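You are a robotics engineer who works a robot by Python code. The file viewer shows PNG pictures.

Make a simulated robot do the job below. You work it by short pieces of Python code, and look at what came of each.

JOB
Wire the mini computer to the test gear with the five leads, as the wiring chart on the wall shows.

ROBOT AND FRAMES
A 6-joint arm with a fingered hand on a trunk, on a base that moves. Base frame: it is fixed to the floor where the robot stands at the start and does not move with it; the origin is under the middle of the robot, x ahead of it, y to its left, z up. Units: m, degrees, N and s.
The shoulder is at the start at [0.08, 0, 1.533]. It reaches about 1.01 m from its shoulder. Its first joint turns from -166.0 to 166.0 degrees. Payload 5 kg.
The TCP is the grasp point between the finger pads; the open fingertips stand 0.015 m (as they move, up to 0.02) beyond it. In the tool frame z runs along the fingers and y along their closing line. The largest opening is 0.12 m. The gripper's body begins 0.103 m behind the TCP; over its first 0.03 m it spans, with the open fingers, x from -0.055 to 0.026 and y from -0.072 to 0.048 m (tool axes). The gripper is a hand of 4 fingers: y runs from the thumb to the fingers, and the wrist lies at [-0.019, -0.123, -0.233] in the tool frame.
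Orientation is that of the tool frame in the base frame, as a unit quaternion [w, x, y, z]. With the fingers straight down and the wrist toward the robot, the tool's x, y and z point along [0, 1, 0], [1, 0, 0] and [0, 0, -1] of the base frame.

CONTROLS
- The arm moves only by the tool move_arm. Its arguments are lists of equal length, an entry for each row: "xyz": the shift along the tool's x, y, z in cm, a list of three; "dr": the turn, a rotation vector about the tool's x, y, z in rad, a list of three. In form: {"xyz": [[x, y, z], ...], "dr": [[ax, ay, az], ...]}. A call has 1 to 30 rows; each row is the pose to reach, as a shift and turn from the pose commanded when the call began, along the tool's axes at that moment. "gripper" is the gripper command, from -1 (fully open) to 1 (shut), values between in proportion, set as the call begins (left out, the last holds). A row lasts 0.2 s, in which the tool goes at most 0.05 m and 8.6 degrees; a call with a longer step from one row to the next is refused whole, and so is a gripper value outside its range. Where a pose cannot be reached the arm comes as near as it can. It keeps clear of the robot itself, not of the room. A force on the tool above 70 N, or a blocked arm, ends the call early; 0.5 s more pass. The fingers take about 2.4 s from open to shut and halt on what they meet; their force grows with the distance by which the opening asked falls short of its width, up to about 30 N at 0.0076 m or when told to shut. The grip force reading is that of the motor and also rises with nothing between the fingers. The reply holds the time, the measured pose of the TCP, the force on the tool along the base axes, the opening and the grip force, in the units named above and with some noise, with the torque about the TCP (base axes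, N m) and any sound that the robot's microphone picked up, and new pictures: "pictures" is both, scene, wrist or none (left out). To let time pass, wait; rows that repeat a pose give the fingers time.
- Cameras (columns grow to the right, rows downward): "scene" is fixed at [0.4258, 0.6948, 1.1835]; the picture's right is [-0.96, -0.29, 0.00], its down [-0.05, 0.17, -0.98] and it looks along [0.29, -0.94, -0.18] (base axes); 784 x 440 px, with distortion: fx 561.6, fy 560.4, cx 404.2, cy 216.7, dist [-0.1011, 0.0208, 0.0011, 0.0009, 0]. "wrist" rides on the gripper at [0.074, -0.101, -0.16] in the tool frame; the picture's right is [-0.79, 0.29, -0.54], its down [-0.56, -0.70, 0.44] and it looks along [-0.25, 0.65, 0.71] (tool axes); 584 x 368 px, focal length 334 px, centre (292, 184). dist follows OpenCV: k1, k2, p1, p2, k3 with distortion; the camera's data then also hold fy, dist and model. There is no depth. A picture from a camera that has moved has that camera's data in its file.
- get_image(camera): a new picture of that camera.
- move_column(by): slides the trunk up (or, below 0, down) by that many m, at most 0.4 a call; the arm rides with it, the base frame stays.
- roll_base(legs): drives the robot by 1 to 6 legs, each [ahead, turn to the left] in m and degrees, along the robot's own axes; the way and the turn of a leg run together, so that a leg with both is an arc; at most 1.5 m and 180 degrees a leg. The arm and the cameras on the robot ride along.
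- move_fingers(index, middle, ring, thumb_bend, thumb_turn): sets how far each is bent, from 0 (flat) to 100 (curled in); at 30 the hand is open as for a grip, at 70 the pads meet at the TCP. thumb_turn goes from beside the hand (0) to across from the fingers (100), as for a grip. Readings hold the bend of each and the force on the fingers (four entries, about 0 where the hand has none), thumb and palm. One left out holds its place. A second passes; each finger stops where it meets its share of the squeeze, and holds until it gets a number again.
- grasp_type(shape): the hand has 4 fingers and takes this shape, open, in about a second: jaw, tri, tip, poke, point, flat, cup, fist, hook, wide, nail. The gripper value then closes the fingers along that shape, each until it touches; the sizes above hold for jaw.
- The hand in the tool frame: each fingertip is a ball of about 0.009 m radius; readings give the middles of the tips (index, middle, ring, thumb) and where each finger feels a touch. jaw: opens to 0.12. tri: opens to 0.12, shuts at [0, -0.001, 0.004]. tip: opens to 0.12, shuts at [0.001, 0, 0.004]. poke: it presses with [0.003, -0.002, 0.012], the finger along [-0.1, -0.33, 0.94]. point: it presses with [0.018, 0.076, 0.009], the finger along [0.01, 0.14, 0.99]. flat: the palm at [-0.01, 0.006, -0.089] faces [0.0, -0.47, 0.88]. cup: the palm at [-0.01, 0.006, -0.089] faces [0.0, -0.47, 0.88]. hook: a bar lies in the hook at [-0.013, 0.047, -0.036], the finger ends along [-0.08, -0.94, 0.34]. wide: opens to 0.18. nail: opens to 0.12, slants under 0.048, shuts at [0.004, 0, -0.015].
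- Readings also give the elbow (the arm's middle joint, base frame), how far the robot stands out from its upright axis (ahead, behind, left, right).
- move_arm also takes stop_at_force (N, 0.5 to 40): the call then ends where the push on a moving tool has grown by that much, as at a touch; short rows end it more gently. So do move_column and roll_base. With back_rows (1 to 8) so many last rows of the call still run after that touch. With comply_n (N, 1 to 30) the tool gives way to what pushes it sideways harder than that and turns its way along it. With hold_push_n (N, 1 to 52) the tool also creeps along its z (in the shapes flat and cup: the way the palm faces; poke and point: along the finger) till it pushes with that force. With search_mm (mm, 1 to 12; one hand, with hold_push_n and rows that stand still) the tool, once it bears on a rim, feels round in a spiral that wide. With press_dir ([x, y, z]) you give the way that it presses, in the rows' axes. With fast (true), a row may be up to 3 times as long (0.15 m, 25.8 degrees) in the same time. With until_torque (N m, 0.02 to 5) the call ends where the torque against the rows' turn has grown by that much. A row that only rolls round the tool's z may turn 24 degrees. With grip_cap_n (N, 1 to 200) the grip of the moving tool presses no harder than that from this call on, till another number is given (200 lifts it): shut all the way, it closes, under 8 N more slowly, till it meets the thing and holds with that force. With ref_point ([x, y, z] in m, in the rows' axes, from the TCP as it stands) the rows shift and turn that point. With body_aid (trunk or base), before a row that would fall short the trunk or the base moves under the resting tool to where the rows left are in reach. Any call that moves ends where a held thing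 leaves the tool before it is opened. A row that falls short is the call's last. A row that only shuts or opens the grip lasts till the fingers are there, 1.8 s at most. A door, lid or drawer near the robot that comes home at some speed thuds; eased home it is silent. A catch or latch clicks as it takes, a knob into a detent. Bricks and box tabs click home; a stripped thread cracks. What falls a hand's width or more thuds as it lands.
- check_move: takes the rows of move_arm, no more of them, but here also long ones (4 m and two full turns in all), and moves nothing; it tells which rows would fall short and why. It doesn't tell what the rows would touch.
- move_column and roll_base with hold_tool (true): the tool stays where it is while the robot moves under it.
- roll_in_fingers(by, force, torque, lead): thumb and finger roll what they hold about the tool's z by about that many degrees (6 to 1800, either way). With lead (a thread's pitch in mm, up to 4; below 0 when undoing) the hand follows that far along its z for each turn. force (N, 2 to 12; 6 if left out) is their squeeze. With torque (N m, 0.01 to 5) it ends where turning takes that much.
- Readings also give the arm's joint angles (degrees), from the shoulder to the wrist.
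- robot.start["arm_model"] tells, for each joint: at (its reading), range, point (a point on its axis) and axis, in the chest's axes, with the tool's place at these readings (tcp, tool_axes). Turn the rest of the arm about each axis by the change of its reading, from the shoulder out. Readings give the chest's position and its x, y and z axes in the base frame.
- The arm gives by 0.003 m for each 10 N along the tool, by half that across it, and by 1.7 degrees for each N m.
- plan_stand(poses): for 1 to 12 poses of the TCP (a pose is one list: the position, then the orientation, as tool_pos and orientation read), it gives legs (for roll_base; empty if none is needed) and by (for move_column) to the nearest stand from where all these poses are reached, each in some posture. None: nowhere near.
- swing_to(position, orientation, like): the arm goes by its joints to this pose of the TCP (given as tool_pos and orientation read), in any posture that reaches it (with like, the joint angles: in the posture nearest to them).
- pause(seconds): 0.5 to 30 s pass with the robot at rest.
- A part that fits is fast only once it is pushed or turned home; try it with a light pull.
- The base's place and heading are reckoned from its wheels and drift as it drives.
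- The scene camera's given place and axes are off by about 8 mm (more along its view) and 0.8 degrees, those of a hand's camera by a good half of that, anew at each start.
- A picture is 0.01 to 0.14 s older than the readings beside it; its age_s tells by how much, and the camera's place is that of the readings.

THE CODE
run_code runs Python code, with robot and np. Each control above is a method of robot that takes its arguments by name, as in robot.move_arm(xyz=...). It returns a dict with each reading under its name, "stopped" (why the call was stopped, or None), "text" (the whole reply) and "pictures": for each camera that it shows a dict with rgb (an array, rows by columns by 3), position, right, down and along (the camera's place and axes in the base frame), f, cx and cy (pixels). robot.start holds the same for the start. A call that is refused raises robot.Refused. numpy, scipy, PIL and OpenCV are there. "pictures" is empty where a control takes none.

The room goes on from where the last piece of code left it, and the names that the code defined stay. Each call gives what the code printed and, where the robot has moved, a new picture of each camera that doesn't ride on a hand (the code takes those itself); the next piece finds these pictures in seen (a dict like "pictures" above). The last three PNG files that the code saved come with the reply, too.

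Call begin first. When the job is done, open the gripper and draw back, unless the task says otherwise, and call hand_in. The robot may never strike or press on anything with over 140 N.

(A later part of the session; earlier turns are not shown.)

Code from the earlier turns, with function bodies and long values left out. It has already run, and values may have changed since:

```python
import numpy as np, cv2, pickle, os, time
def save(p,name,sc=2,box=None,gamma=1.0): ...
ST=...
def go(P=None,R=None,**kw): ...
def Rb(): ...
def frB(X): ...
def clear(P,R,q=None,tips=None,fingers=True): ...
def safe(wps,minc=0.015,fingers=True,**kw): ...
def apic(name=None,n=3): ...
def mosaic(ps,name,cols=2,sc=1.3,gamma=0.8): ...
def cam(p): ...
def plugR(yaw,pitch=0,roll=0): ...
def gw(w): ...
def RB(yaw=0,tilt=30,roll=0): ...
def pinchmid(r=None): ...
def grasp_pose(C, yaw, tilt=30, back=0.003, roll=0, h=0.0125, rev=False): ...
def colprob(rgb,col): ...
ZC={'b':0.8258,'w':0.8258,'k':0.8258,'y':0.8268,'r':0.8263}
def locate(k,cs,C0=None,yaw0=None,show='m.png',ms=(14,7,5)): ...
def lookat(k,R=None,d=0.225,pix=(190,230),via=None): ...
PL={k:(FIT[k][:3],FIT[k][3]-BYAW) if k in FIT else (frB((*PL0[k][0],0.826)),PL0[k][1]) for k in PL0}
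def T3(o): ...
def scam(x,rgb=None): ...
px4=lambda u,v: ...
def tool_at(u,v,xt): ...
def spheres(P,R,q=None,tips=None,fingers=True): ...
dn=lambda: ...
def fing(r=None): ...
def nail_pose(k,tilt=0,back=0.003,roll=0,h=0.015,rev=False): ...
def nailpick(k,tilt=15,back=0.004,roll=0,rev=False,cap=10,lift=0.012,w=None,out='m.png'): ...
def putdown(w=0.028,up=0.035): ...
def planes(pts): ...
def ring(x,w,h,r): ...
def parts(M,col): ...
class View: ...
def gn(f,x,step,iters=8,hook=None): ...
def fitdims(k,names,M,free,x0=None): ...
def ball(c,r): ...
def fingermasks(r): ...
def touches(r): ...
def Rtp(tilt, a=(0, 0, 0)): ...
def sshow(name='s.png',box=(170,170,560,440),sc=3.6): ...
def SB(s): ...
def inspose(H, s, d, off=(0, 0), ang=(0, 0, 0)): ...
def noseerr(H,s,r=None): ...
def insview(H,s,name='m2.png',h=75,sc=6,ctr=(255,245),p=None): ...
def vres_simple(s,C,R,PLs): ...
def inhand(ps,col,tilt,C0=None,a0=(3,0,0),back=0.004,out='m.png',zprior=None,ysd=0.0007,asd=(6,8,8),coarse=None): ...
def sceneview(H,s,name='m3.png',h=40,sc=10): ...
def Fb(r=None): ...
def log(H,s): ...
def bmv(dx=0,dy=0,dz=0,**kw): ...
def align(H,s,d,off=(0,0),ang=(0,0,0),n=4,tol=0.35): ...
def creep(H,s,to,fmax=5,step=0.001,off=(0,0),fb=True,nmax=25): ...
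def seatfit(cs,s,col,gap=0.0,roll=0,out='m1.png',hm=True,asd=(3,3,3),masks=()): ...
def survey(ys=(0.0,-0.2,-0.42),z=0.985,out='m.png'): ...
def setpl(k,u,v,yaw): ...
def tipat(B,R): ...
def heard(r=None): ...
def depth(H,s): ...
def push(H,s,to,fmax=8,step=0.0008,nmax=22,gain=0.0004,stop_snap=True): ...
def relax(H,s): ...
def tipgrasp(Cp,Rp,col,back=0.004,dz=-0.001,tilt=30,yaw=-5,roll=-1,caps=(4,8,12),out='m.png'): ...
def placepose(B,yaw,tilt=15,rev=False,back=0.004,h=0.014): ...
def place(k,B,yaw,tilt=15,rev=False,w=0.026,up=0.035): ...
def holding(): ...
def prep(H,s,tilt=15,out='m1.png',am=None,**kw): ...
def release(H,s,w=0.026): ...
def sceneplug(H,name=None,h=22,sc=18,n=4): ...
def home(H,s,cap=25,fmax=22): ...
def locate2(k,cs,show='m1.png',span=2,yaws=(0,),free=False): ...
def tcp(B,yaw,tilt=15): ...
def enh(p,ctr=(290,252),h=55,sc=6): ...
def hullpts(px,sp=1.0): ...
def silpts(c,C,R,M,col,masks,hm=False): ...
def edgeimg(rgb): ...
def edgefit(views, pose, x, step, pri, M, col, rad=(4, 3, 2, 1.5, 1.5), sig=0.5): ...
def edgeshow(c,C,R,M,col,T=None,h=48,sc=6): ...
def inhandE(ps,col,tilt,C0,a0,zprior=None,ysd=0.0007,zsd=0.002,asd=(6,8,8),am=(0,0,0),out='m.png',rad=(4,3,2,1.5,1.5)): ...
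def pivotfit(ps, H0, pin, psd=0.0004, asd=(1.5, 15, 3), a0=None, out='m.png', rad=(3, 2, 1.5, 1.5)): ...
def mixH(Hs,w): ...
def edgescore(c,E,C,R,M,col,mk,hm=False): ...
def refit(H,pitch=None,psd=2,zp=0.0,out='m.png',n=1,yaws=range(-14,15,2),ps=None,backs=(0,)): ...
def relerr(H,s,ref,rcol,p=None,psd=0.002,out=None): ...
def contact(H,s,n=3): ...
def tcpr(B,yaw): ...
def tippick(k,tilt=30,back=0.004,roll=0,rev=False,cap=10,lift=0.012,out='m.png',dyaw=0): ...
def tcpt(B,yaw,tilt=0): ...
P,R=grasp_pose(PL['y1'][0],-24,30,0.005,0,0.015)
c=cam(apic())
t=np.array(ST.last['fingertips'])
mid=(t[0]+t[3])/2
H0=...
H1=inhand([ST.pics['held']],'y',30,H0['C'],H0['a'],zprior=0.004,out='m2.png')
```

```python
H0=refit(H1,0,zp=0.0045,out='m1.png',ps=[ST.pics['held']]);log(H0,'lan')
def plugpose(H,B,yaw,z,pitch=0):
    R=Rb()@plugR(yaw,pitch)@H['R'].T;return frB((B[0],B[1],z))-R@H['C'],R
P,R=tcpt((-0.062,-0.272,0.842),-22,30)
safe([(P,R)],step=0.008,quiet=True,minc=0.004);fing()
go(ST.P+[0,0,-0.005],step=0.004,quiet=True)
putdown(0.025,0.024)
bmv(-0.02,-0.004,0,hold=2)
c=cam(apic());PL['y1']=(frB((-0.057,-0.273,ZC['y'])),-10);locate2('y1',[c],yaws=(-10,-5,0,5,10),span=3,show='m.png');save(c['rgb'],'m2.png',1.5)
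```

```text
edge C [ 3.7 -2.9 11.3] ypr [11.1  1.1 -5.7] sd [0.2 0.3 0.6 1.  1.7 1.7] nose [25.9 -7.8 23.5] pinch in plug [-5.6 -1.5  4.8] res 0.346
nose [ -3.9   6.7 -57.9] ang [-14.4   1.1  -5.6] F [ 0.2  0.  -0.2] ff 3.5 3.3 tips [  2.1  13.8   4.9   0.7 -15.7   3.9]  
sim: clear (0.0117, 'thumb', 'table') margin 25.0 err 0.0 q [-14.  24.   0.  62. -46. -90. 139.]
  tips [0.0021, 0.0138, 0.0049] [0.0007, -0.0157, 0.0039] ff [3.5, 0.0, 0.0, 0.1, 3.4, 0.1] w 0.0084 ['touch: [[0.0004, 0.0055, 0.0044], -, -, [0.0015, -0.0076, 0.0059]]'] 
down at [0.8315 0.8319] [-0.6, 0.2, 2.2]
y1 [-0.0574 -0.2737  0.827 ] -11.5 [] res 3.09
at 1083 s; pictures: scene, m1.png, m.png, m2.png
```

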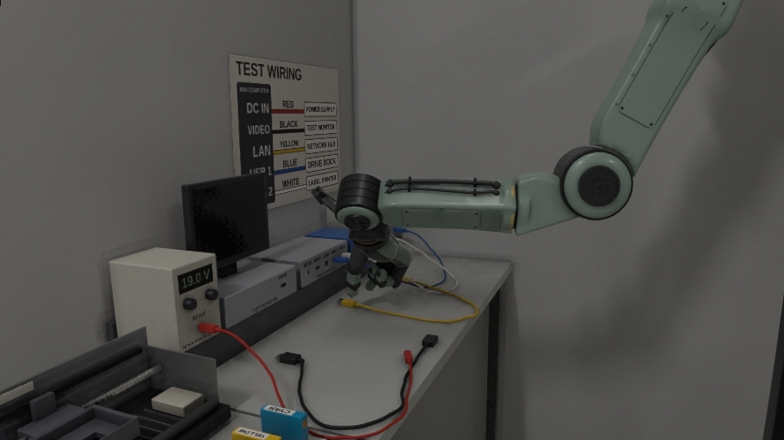

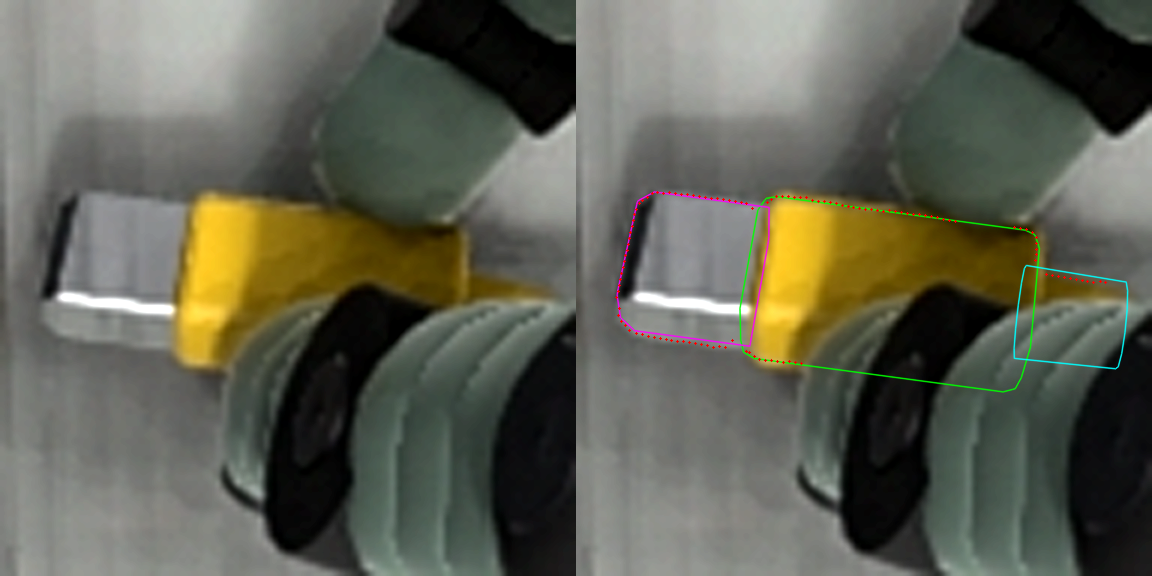

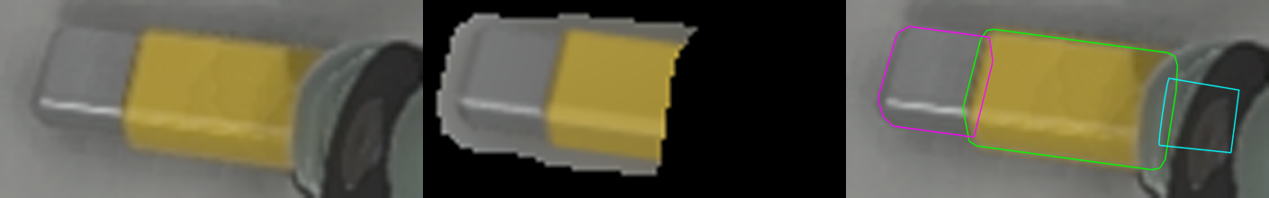

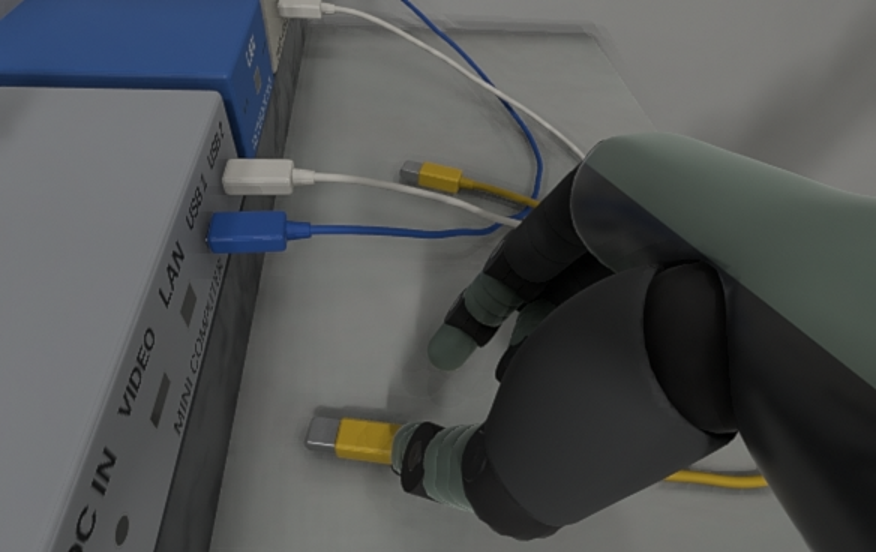

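```python
tippick('y1',22,0.005,roll=3.5,cap=9,dyaw=-3)
t=np.array(ST.last['fingertips']);mid=(t[0]+t[3])/2
H0=dict(C=mid+Rtp(22)@[0.006,0.0,-0.004],a=np.array([3,0,-3.]),R=Rtp(22,(3,0,-3)),tilt=22,col='y')
H0=refit(H0,0,zp=0.004,out='m1.png',ps=[ST.pics['held']])
H1=inhand([ST.pics['held']],'y',22,H0['C'],H0['a'],zprior=0.004,am=(3,0,-3),out='m2.png')
```

```text
sim: clear (0.0226, 'idx', 'table') margin 23.0 err 0.0 q [-10.  23.   0.  70. -39. -91. 123.]
  tips [0.0011, 0.0216, 0.0052] [0.0004, -0.0219, 0.0029] ff [4.0, 0.0, 0.0, 0.1, 0.1, 0.1] w 0.0238 ['touch: [[-0.0056, 0.0221, 0.0145], -, -, -]'] 
  z [0.0096 0.0138]
  tips [0.0034, 0.012, 0.0049] [0.0002, -0.0165, 0.0034] ff [7.2, 0.1, 0.0, 0.0, 5.3, 0.0] w 0.0097 ['touch: [[0.0007, 0.0082, 0.0078], -, -, [-0.0002, -0.0079, 0.0054]]'] 
  z [0.0102 0.012 ]
  tips [0.002, 0.013, 0.0051] [0.0002, -0.0165, 0.0034] ff [3.1, 0.0, 0.1, 0.0, 3.1, 0.1] w 0.0089 ['touch: [[0.0004, 0.0059, 0.0056], -, -, [-0.0008, -0.0075, 0.005]]'] 
  tips [0.0027, 0.012, 0.0046] [0.0008, -0.0166, 0.0042] ff [4.1, 0.1, 0.1, 0.1, 4.0, 0.1] w 0.0088 ['touch: [[0.0021, 0.0057, 0.0063], -, -, [-0.0002, -0.0094, 0.0054]]'] 
edge C [ 4.9 -3.1 10.3] ypr [ 2.9  0.6 -2.4] sd [0.2 0.3 0.6 1.  1.7 1.7] nose [28.9 -4.4 19.7] pinch in plug [-5.1 -0.9  4.3] res 0.248
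inhand C [ 4.8 -3.1 10.2] ypr [ 5.1  2.2 -3. ] sd [0.1 0.2 0.2 0.3 0.5 0.5] nose [29.1 -5.4 18.9] pinch in plug [-4.9 -0.7  4.4] res 4.85
at 1093 s; pictures: scene, m.png, m1.png, m2.png
```

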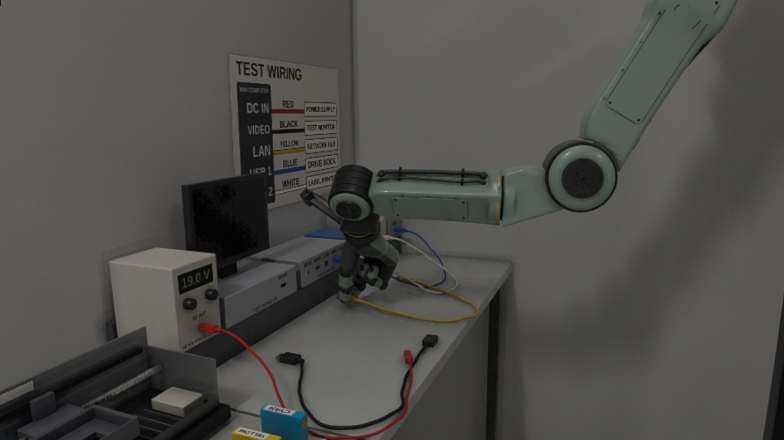

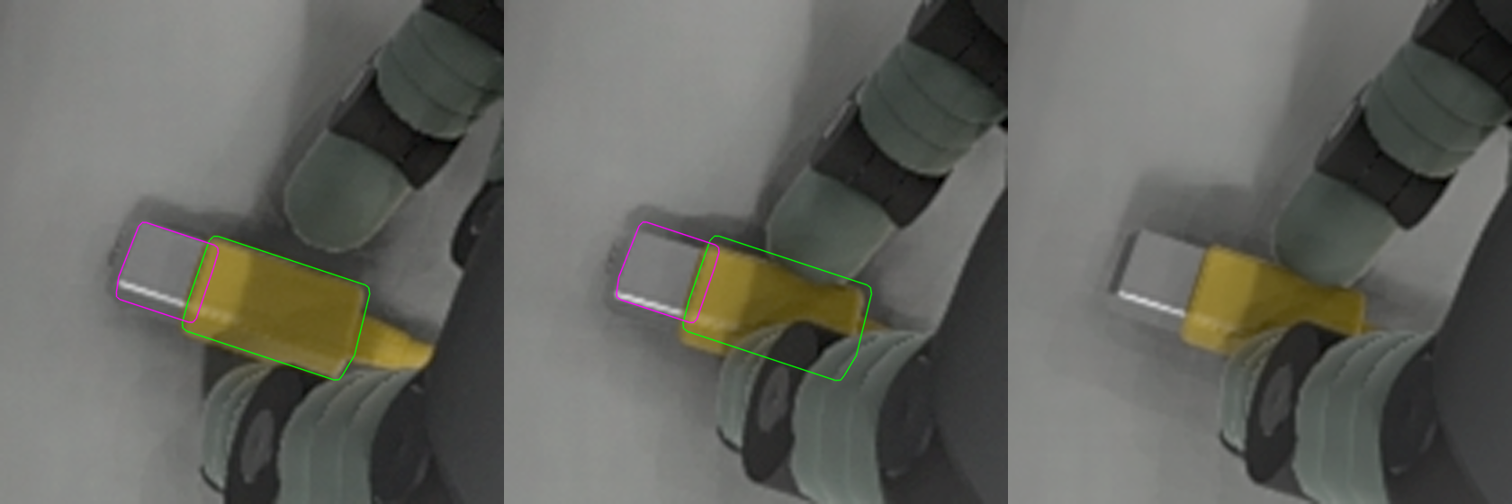

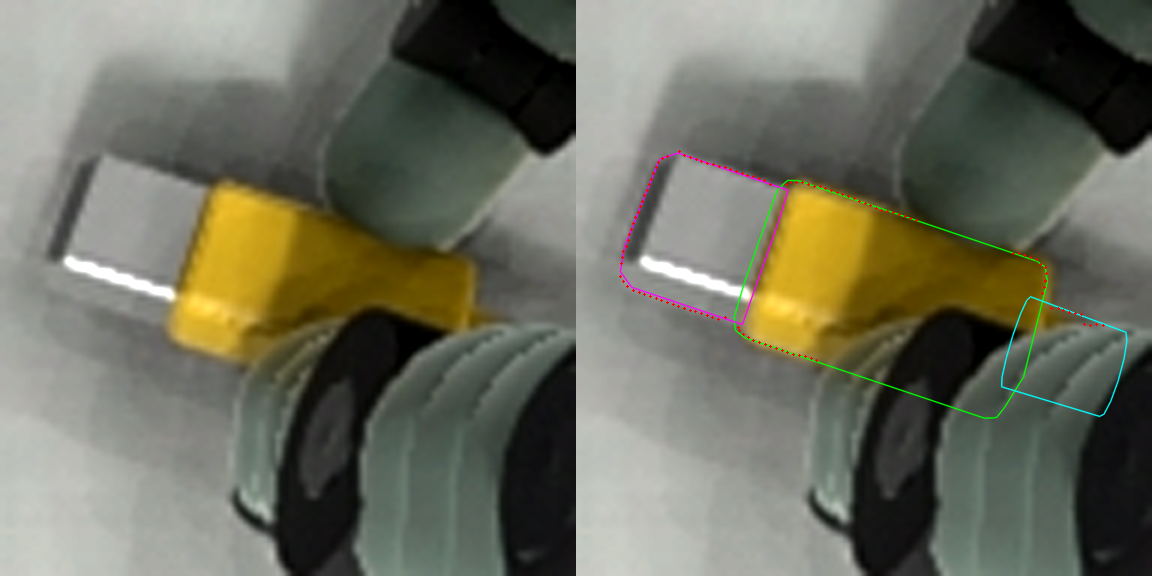

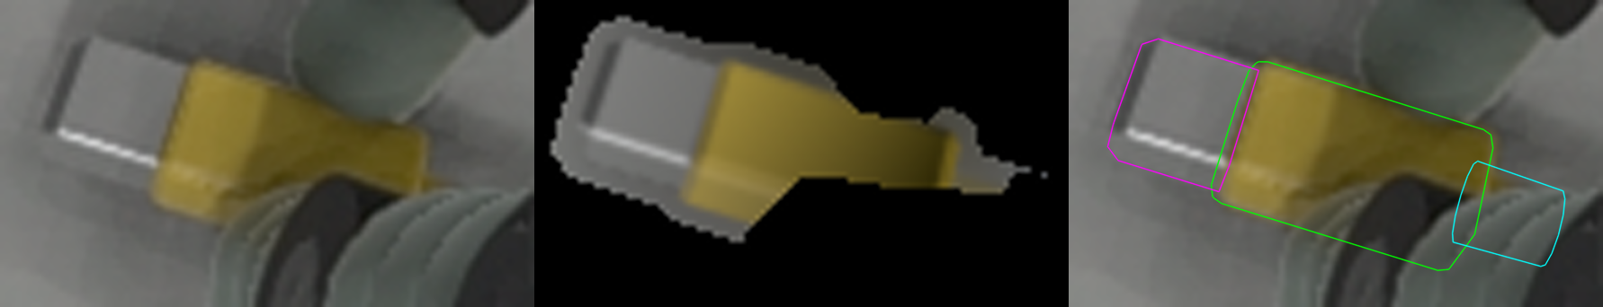

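```python
H0=mixH([H0,H1],[.5,.5]);H=H0
P,R=inspose(H,'lan',-0.014);print('end clear',clear(*inspose(H,'lan',0.015)))
safe([(ST.P+Rb()@[0,0,0.03],ST.R),(P+Rb()@[-0.006,0.006,-0.002],R),(P,R)],step=0.007,hold=3,minc=0.004,quiet=True,stop_at_force=5);fing()
p=apic('held');pin=np.array([0.0012,-0.0015,0.0055])
Ha=pivotfit([p],H0,pin,a0=H0['a']+[0,3,0],rad=(4,3,2,1.5,1.5),asd=(3,15,3))
Hf=inhand([p],'y',22,Ha['C'],Ha['a'],out='m1.png',zprior=0.0043,am=Ha['a'])
_=insview(Ha,'lan',p=p,ctr=(245,250))
```

```text
end clear (0.006, 'thumb', 'pc')
sim: clear (0.035, 'thumb', 'pc') margin 21.3 err 0.0 q [ -6.  22.   0.  80. -38. -90. 105.]
  tips [0.0027, 0.0129, 0.0047] [0.0007, -0.016, 0.0024] ff [4.0, 0.1, 0.1, 0.1, 3.8, 0.1] w 0.0097 ['touch: [[0.0018, 0.0056, 0.0057], -, -, [0.0007, -0.0084, 0.0053]]'] 
pivot C [ 3.9 -2.3 10.7] ypr [-1.6 -7.3 -2.8] sd [0.2 0.2 0.4 1.3 2.3 2. ] nose [26.4 -1.6 23.3] dpin [0.4 0.2 0. ] res 0.323
inhand C [ 5.2 -2.6  9.9] ypr [ 3.7 -0.3 -5.2] sd [0.1 0.1 0.2 0.3 0.5 0.5] nose [29.  -4.2 19.7] pinch in plug [-5.7 -1.3  4.5] res 4.63
at 1096 s; pictures: scene, m.png, m1.png, m2.png
```

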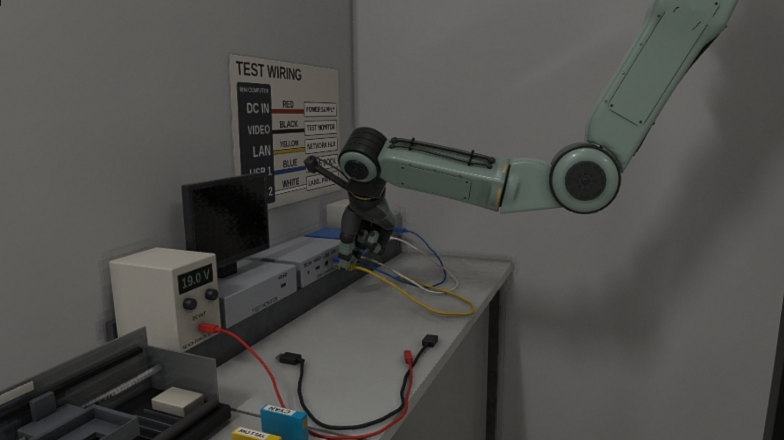

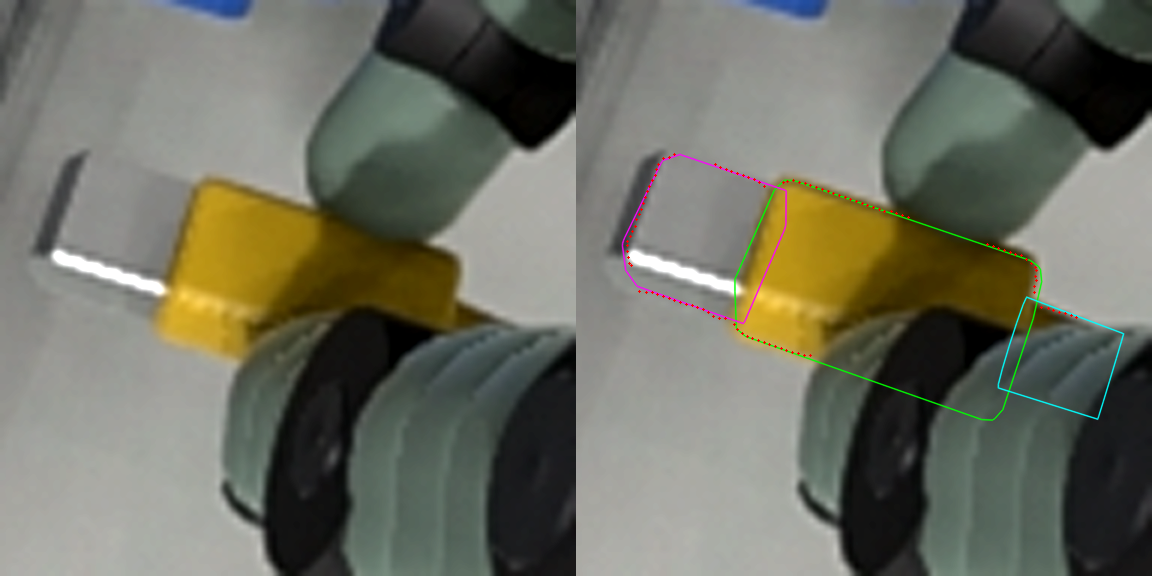

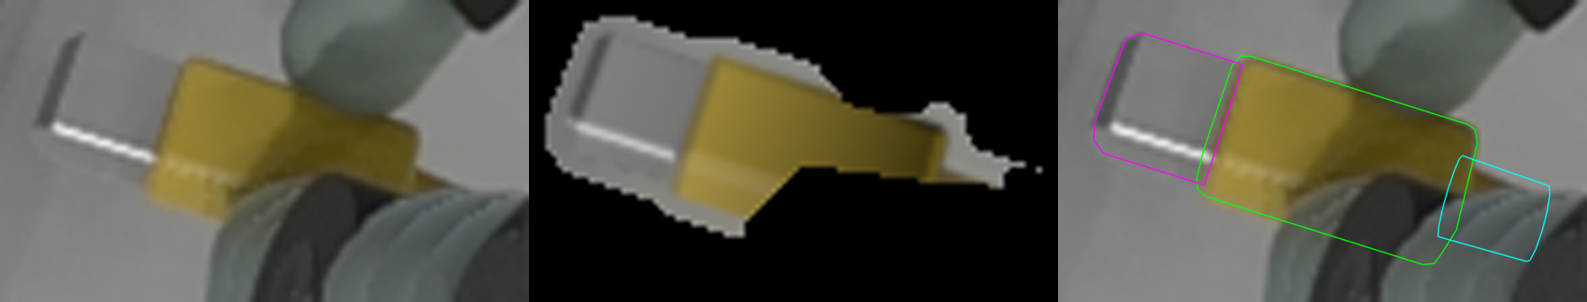

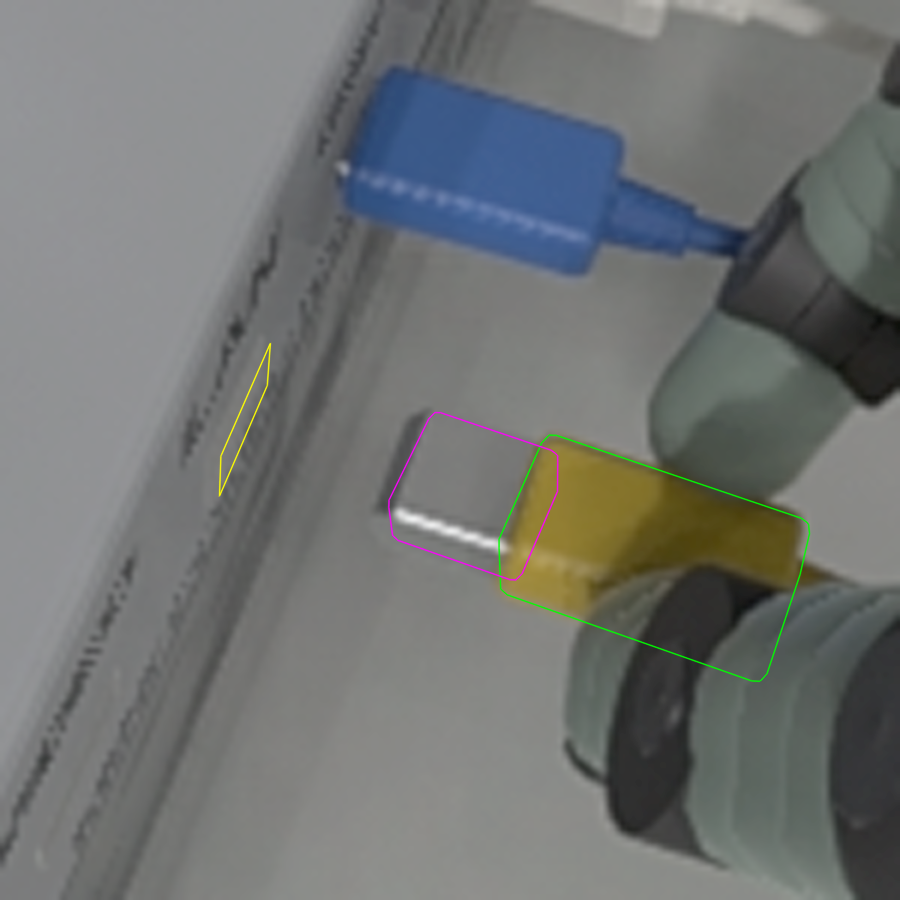

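```python
H=mixH([H0,Hf],[.5,.5]);print(H['a'],H['nose'])
OFF=(0.0,0.0007)
align(H,'lan',-0.003,off=OFF)
p=apic('held')
Hf=inhand([p],'y',22,H['C'],H['a'],out='m1.png',zprior=0.0043,am=H['a'],asd=(4,3,3));log(Hf,'lan')
e=relerr(Hf,'lan','u1','b',p,out='m.png',psd=0.001)
_=insview(Hf,'lan',p=p,ctr=(245,250))
```

```text
[ 3.8784  0.5814 -3.9506] [ 0.029  -0.0046  0.0195]
nose [-3.1  0.3  0.7] ang [-0.2 -0.1  0. ] F [ 0.3 -0.3 -0.8] ff 3.9 3.7 tips [  2.7  12.9   4.7   0.7 -16.    2.4]  
inhand C [ 5.4 -2.8  9.7] ypr [ 5.2  2.5 -4.7] sd [0.1 0.1 0.2 0.3 0.6 0.6] nose [29.7 -5.1 18.2] pinch in plug [-5.7 -1.2  4.4] res 4.74
nose [-2.9  0.7  2.2] ang [ 1.   2.  -0.7] F [ 0.3 -0.3 -0.8] ff 3.9 3.7 tips [  2.7  12.9   4.7   0.7 -16.    2.4]  
seat u1 front [1.6 0.2 1.1] ypr [ 1.1 -1.1 -0.5]
rel nose [-4.5  0.6  1. ]
at 1099 s; pictures: scene, m1.png, m.png, m2.png
```

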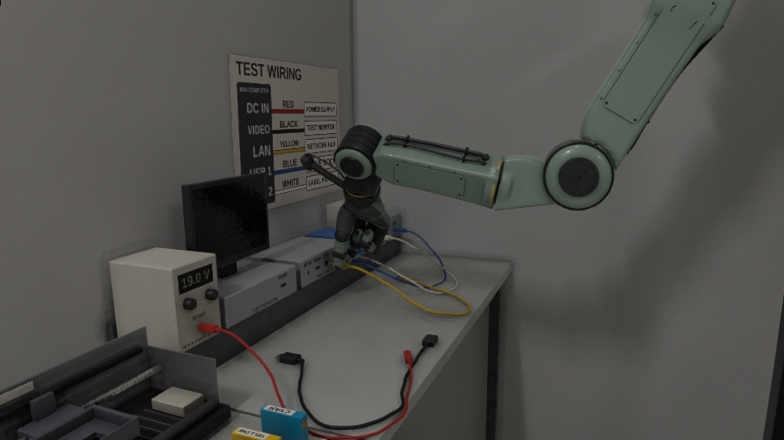

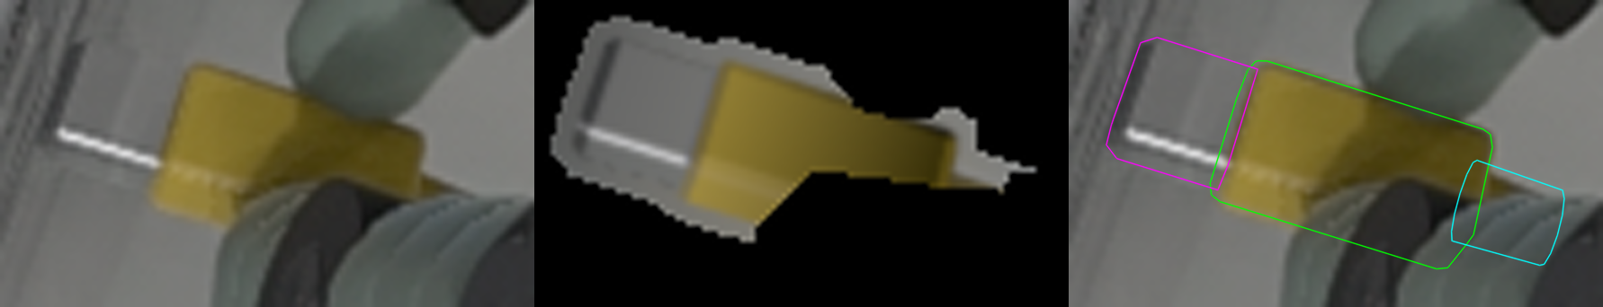

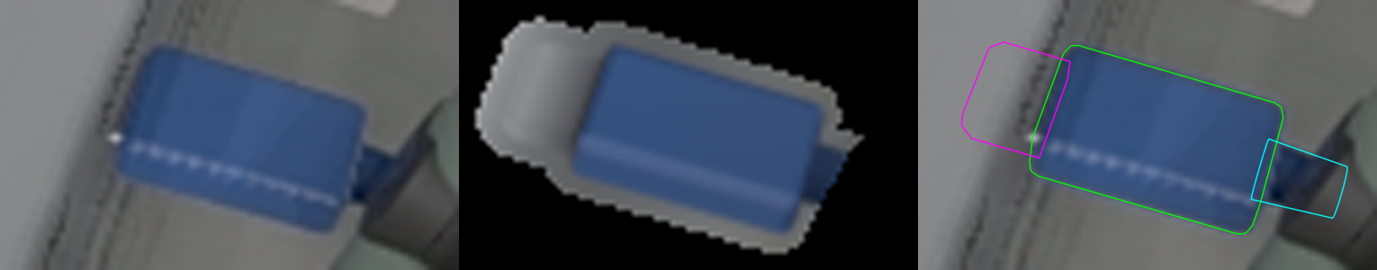

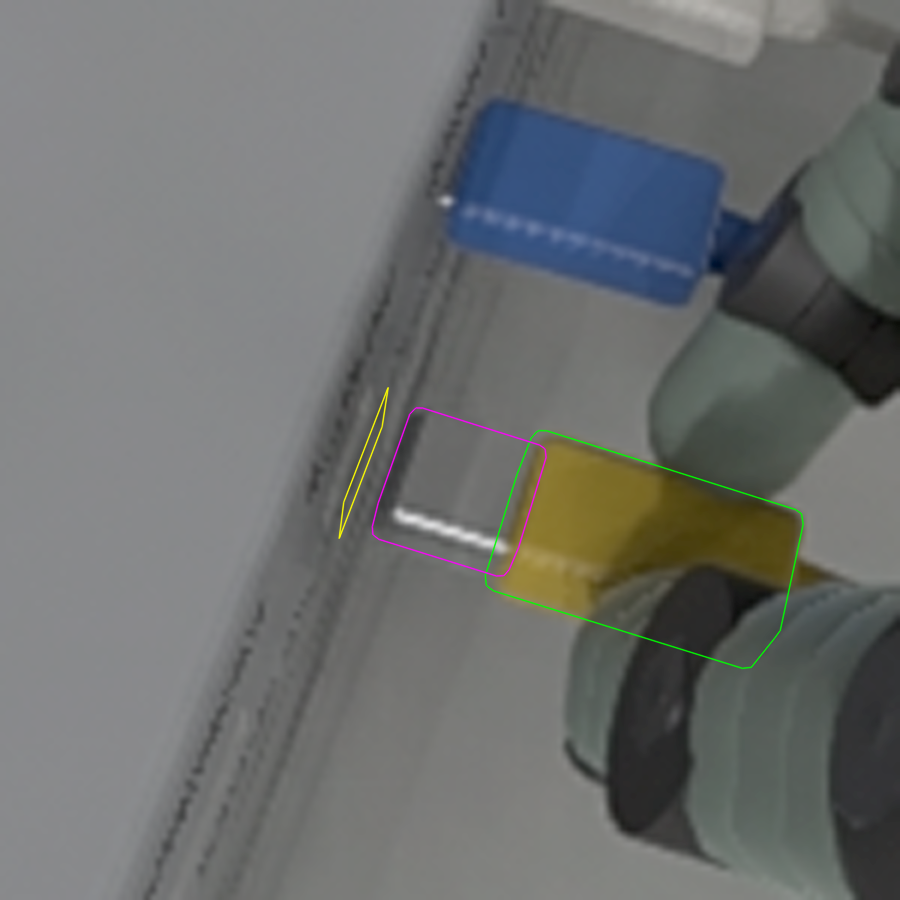

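```python
OFF=(0.0001,0.0007)
creep(H,'lan',0.005,fmax=1.8,off=OFF)
p=apic('held');mosaic([enh(p,(258,250),55,7)],'m.png',1,1,1)
```

```text
nose [-2.2  0.3  1.1] ang [-0.2 -0.1  0. ] F [ 0.4  0.  -0. ] ff 3.9 3.8 tips [  2.7  12.9   4.7   0.7 -16.    2.4]  
nose [-1.3 -0.4  0.5] ang [-0.2 -0.2  0.1] F [ 0.3 -0.2 -0.2] ff 3.8 3.7 tips [  2.7  12.9   4.7   0.7 -16.    2.4]  
nose [0.2 1.  1.1] ang [-0.2 -0.1  0.1] F [-0.4  0.4 -0.3] ff 3.9 3.7 tips [  2.7  12.9   4.7   0.7 -16.    2.4]  
nose [ 0.1 -0.2 -0.3] ang [-0.1 -0.2  0.1] F [-0.2  0.  -0.2] ff 3.8 3.7 tips [  1.4  11.4   5.6   1.2 -17.3   2.8]  
nose [1.7 0.2 0.7] ang [-0.2 -0.1  0.1] F [-0.8  0.2  0.3] ff 3.7 3.6 tips [  1.4  11.4   5.6   2.2 -16.9   3.4]  
nose [2.7 0.3 1.4] ang [-0.2 -0.1  0.1] F [-2.2 -0.2 -0. ] ff 8.0 6.9 tips [  1.4  11.4   5.6   1.  -16.    3.4]
at 1104 s; pictures: scene, m.png
```

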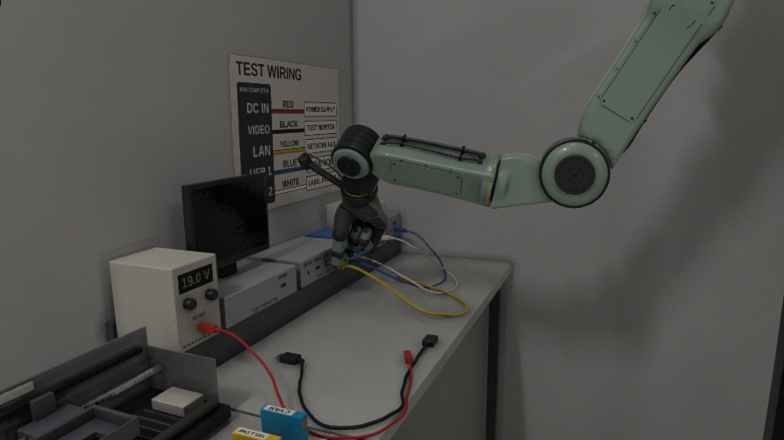

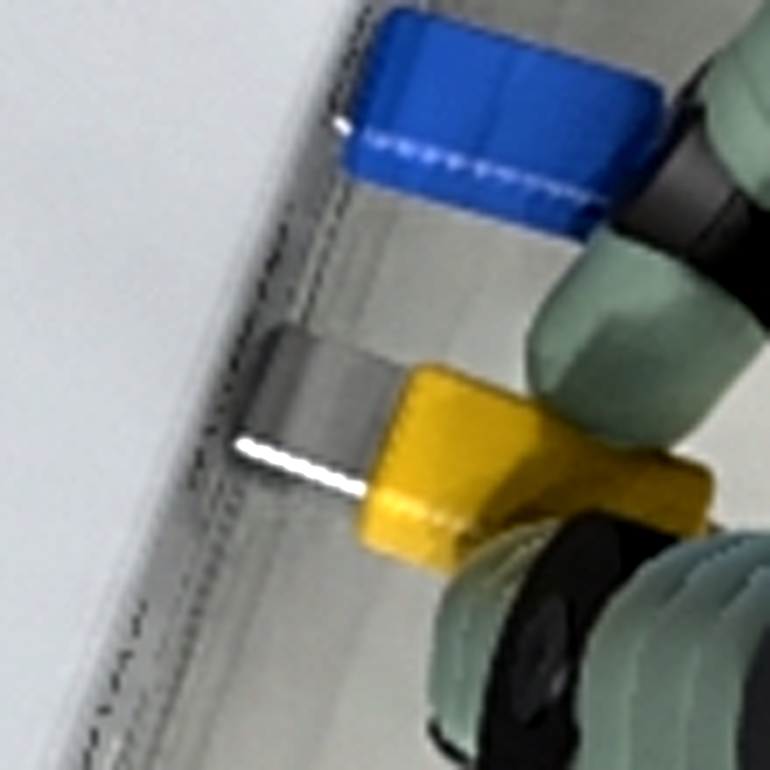

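```python
p0=p
push(H,'lan',0.010,fmax=4.8,step=0.0008,nmax=7)
p=apic('held');mosaic([enh(p0,(258,250),55,7),enh(p,(258,250),55,7)],'m.png',2,1,1);fing()
```

```text
d 1.9 nose [ 2.5 -0.3  0.8] ang [-0.3 -0.2  0. ] F [-4.  -1.   0.2] ff 9.1 7.5 tips [  1.4  11.4   5.6  -0.4 -15.    3.2]  
d 2.4 nose [ 3.2 -1.1  1.3] ang [-0.3 -0.3  0. ] F [-5.1 -0.7  0.4] ff 9.0 7.8 tips [  1.4  11.4   5.6  -0.4 -15.    3.2]  
  tips [0.0014, 0.0114, 0.0056] [-0.0004, -0.015, 0.0032] ff [9.0, 0.0, 0.0, 0.1, 7.8, 0.0] w 0.0074 ['touch: [[0.0017, 0.0059, 0.0058], -, -, [-0.0009, -0.0079, 0.0051]]']
at 1106 s; pictures: scene, m.png
```

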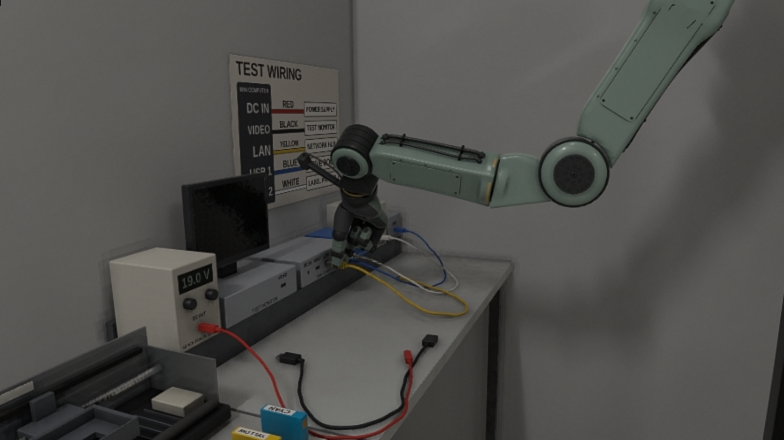

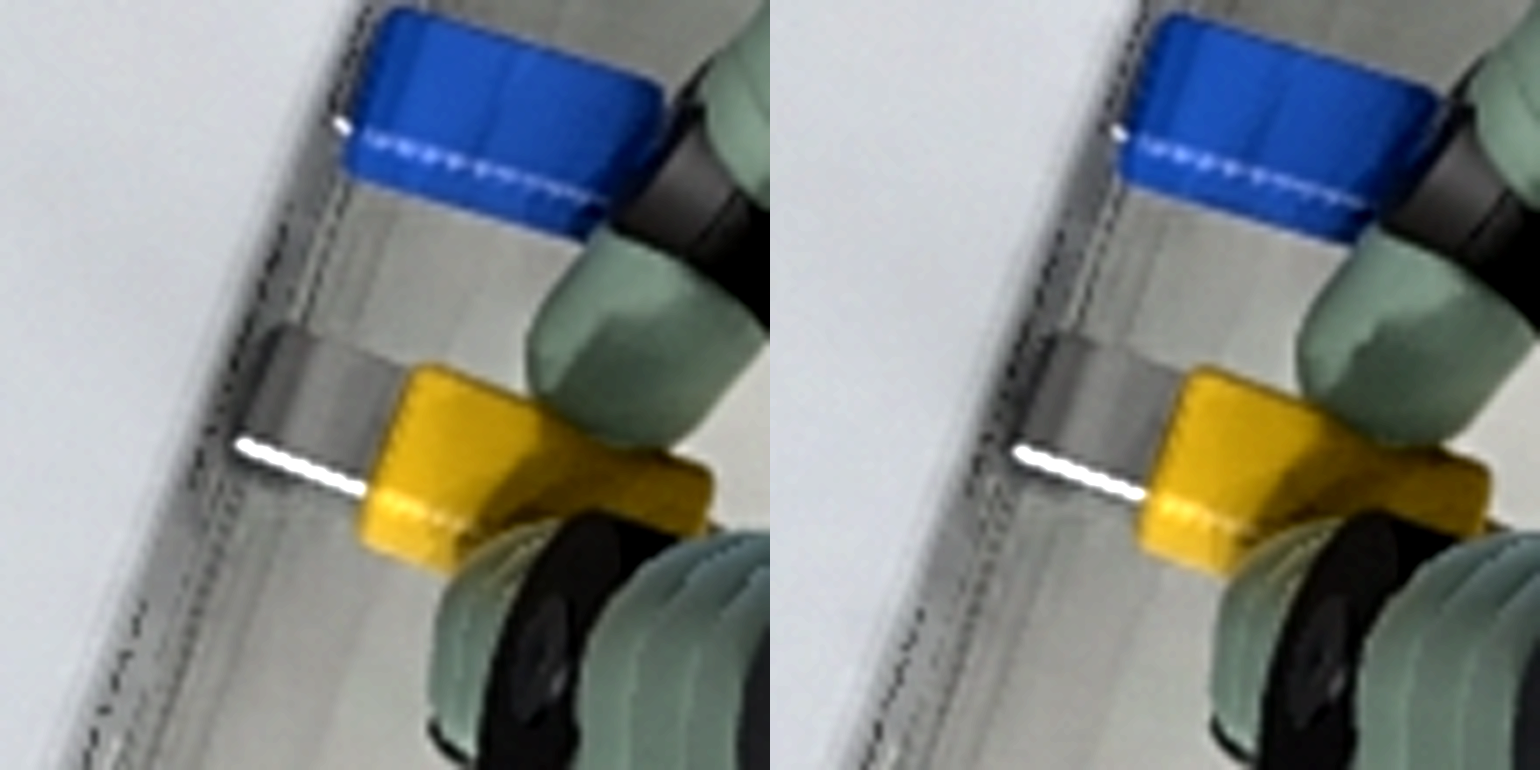

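```python
contact(H,'lan',10)
bmv(-0.006,step=0.003,hold=3);log(H,'lan')
contact(H,'lan',8)
bmv(-0.008,step=0.003,hold=3);log(H,'lan')
p=apic('held',4)
Hf=inhand([p],'y',22,H['C'],H['a'],out='m1.png',zprior=0.0043,am=H['a'],asd=(4,3,3));log(Hf,'lan')
mosaic([enh(p,(235,235),60,8)],'m.png',1,1,1);_=insview(Hf,'lan',p=p,ctr=(235,235),h=60,sc=8)
```

```text
F [-5.4 -0.2  0.6] T at nose [-0.003  0.001 -0.039] contact y,z mm [-7.3 -0.2]
nose [-2.7 -0.5  0.4] ang [-0.2 -0.2  0.1] F [-0.3  0.1 -0.2] ff 3.3 3.2 tips [  1.7  13.5   4.8   1.3 -16.6   3.7]  
F [ 0.2 -0.1 -0.2] T at nose [-0.001  0.002 -0.   ] contact y,z mm [ 2.9 12.2]
nose [-10.4  -0.3  -0.3] ang [-0.2 -0.2  0.1] F [-0.3  0.1  0. ] ff 4.1 3.9 tips [  2.4  12.2   5.1  -1.1 -17.9   3.8]  
inhand C [ 4.8 -2.7 10.4] ypr [ 3.8  3.6 -5.2] sd [0.1 0.1 0.2 0.3 0.6 0.5] nose [29.3 -4.4 18.5] pinch in plug [-5.8 -0.   4.3] res 5.27
nose [-10.6  -0.5   0.8] ang [-0.5  2.8 -1.1] F [-0.3  0.1  0. ] ff 4.1 3.9 tips [  2.4  12.2   5.1  -1.1 -17.9   3.8]
at 1119 s; pictures: scene, m1.png, m.png, m2.png
```

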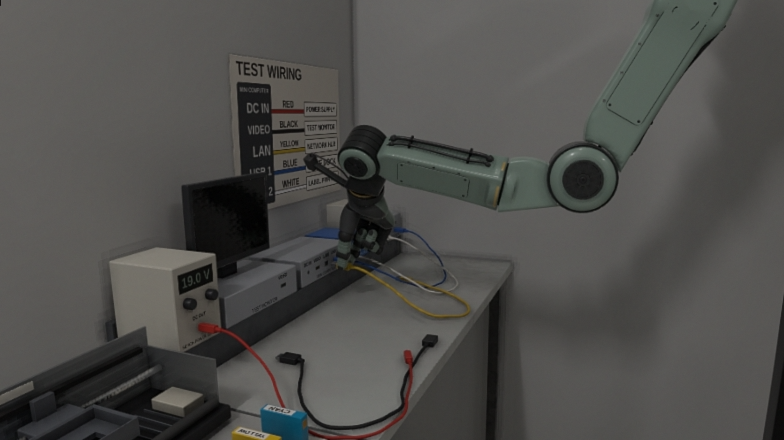

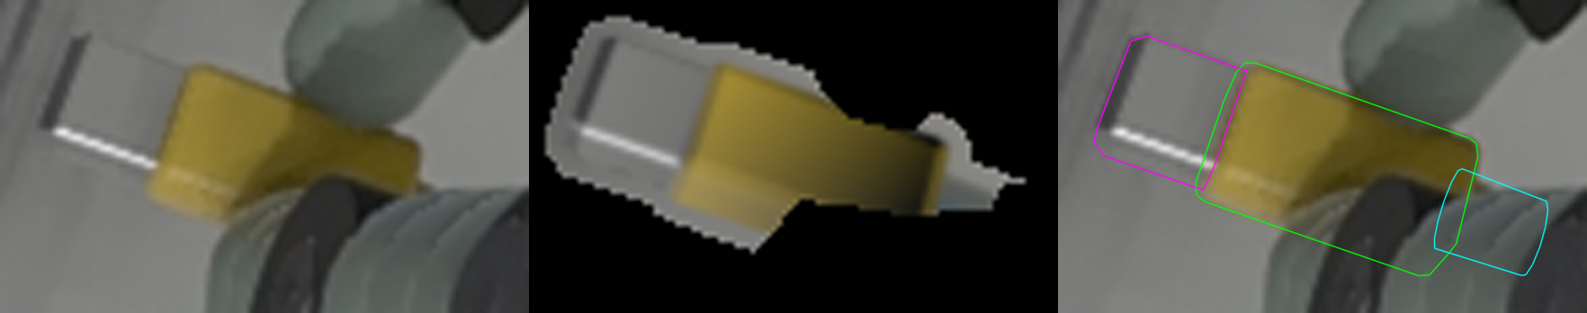

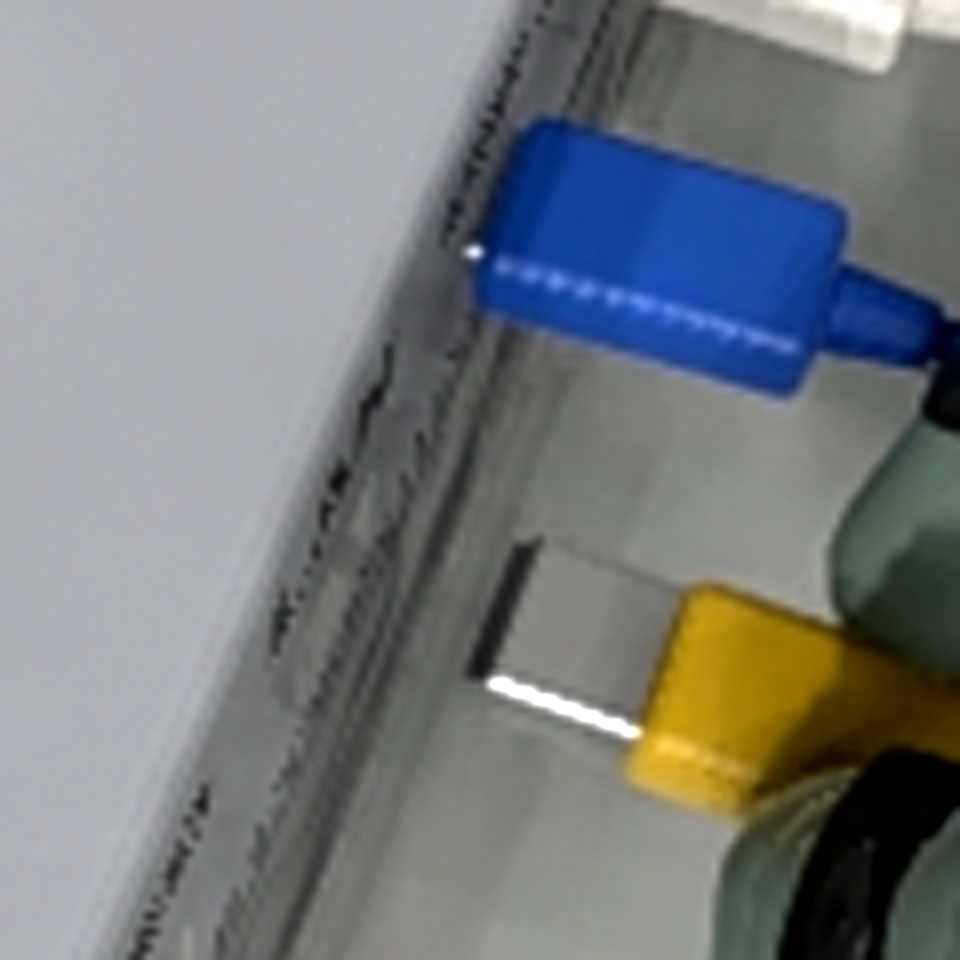

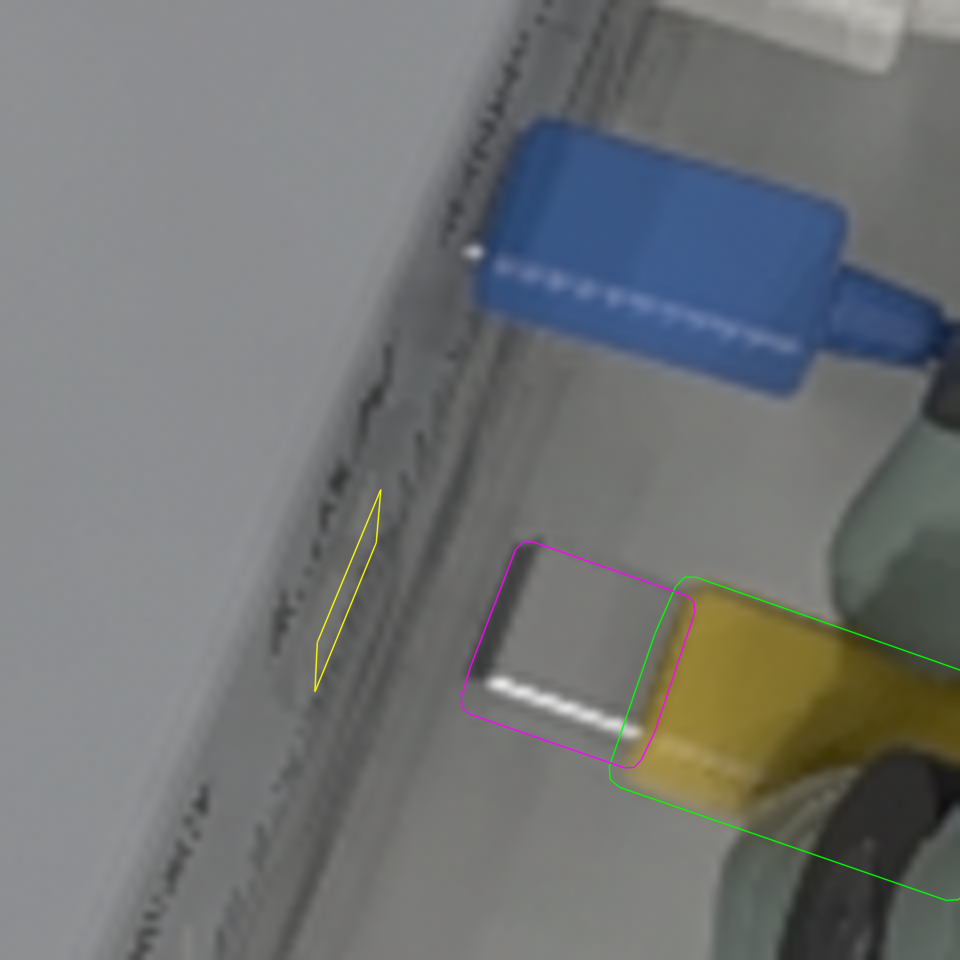

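```python
H=mixH([H,Hf],[.4,.6]);OFF=(0.0013,0.0009)
align(H,'lan',-0.003,off=OFF)
creep(H,'lan',0.005,fmax=1.8,off=OFF)
p0=apic('held')
push(H,'lan',0.010,fmax=4.5,step=0.0008,nmax=7)
contact(H,'lan',5)
p=apic('held');mosaic([enh(p0,(258,250),55,7),enh(p,(258,250),55,7)],'m.png',2,1,1);fing()
```

```text
nose [-3.5  0.8  0.4] ang [-0.  -0.1  0. ] F [ 0.6  0.1 -0.4] ff 3.8 3.4 tips [  2.2  13.6   5.2  -0.2 -16.3   3.1]  
nose [-2.1  0.7  0.6] ang [-0.  -0.1  0. ] F [-0.1 -0.1 -0.2] ff 3.8 3.3 tips [  2.2  13.6   5.2  -0.2 -16.3   3.1]  
nose [-1.2  0.9  0.6] ang [-0.1 -0.1  0. ] F [-0.   0.2 -0.2] ff 3.9 3.4 tips [  2.2  13.6   5.2  -0.2 -16.3   3.1]  
nose [0.3 1.1 0.8] ang [-0.1 -0.1  0. ] F [-0.1  0.1 -0.2] ff 3.6 3.4 tips [  2.2  13.6   5.2  -0.2 -16.3   3.1]  
nose [1.6 2.4 0.9] ang [-0.  -0.1  0. ] F [ 0.2 -0.1 -0.1] ff 3.7 3.3 tips [  2.2  13.6   5.2  -0.2 -16.3   3.1]  
nose [3.2 1.4 1.1] ang [-0.1  0.   0. ] F [-0.5  0.   0.1] ff 3.7 3.5 tips [  2.2  13.6   5.2  -0.2 -16.3   3.1]  
nose [3.1 1.4 1.5] ang [-0. -0.  0.] F [-0.1 -0.2 -0.3] ff 3.8 3.4 tips [  2.2  13.6   5.2  -0.2 -16.3   3.1]  
nose [4.1 1.5 1.5] ang [-0.1 -0.   0. ] F [-0.8 -0.2 -0.1] ff 3.9 3.4 tips [  2.2  13.6   5.2  -0.2 -16.3   3.1]  
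nose [4.5 1.5 1.2] ang [-0.1 -0.1  0. ] F [-1.5 -0.1  0.2] ff 3.9 3.4 tips [  2.2  13.6   5.2  -0.2 -16.3   3.1]  
nose [5.1 1.7 1.3] ang [-0.1 -0.1  0. ] F [-2.1 -0.5  0.1] ff 5.4 4.3 tips [  1.9  11.7   5.6  -0.2 -16.3   3.1]  
d 5.2 nose [5.7 1.7 1. ] ang [-0.2 -0.1  0. ] F [-2.8 -0.4  0.3] ff 8.4 7.5 tips [  1.7  11.6   5.9  -0.2 -14.8   2.2]  
d 6.2 nose [7.  1.9 0.9] ang [-0.1 -0.1  0. ] F [-4.5 -0.8  0.7] ff 8.4 7.5 tips [  1.7  11.6   5.9  -1.1 -14.6   2.9]  
d 6.5 nose [7.3 1.9 1.2] ang [-0.2 -0.1  0. ] F [-4.6 -0.7  0.5] ff 8.7 7.3 tips [  1.7  11.6   5.9  -1.1 -14.6   2.9]  
F [-4.9 -0.6  0.7] T at nose [ 0.011  0.037 -0.001] contact y,z mm [-0.2 -7.6]
  tips [0.0017, 0.0116, 0.0059] [0.0003, -0.015, 0.0027] ff [8.4, 0.0, 0.0, 0.1, 7.5, 0.0] w 0.0085 ['touch: [[0.0026, 0.0055, 0.0056], -, -, [-0.0015, -0.0081, 0.0056]]']
at 1136 s; pictures: scene, m.png
```

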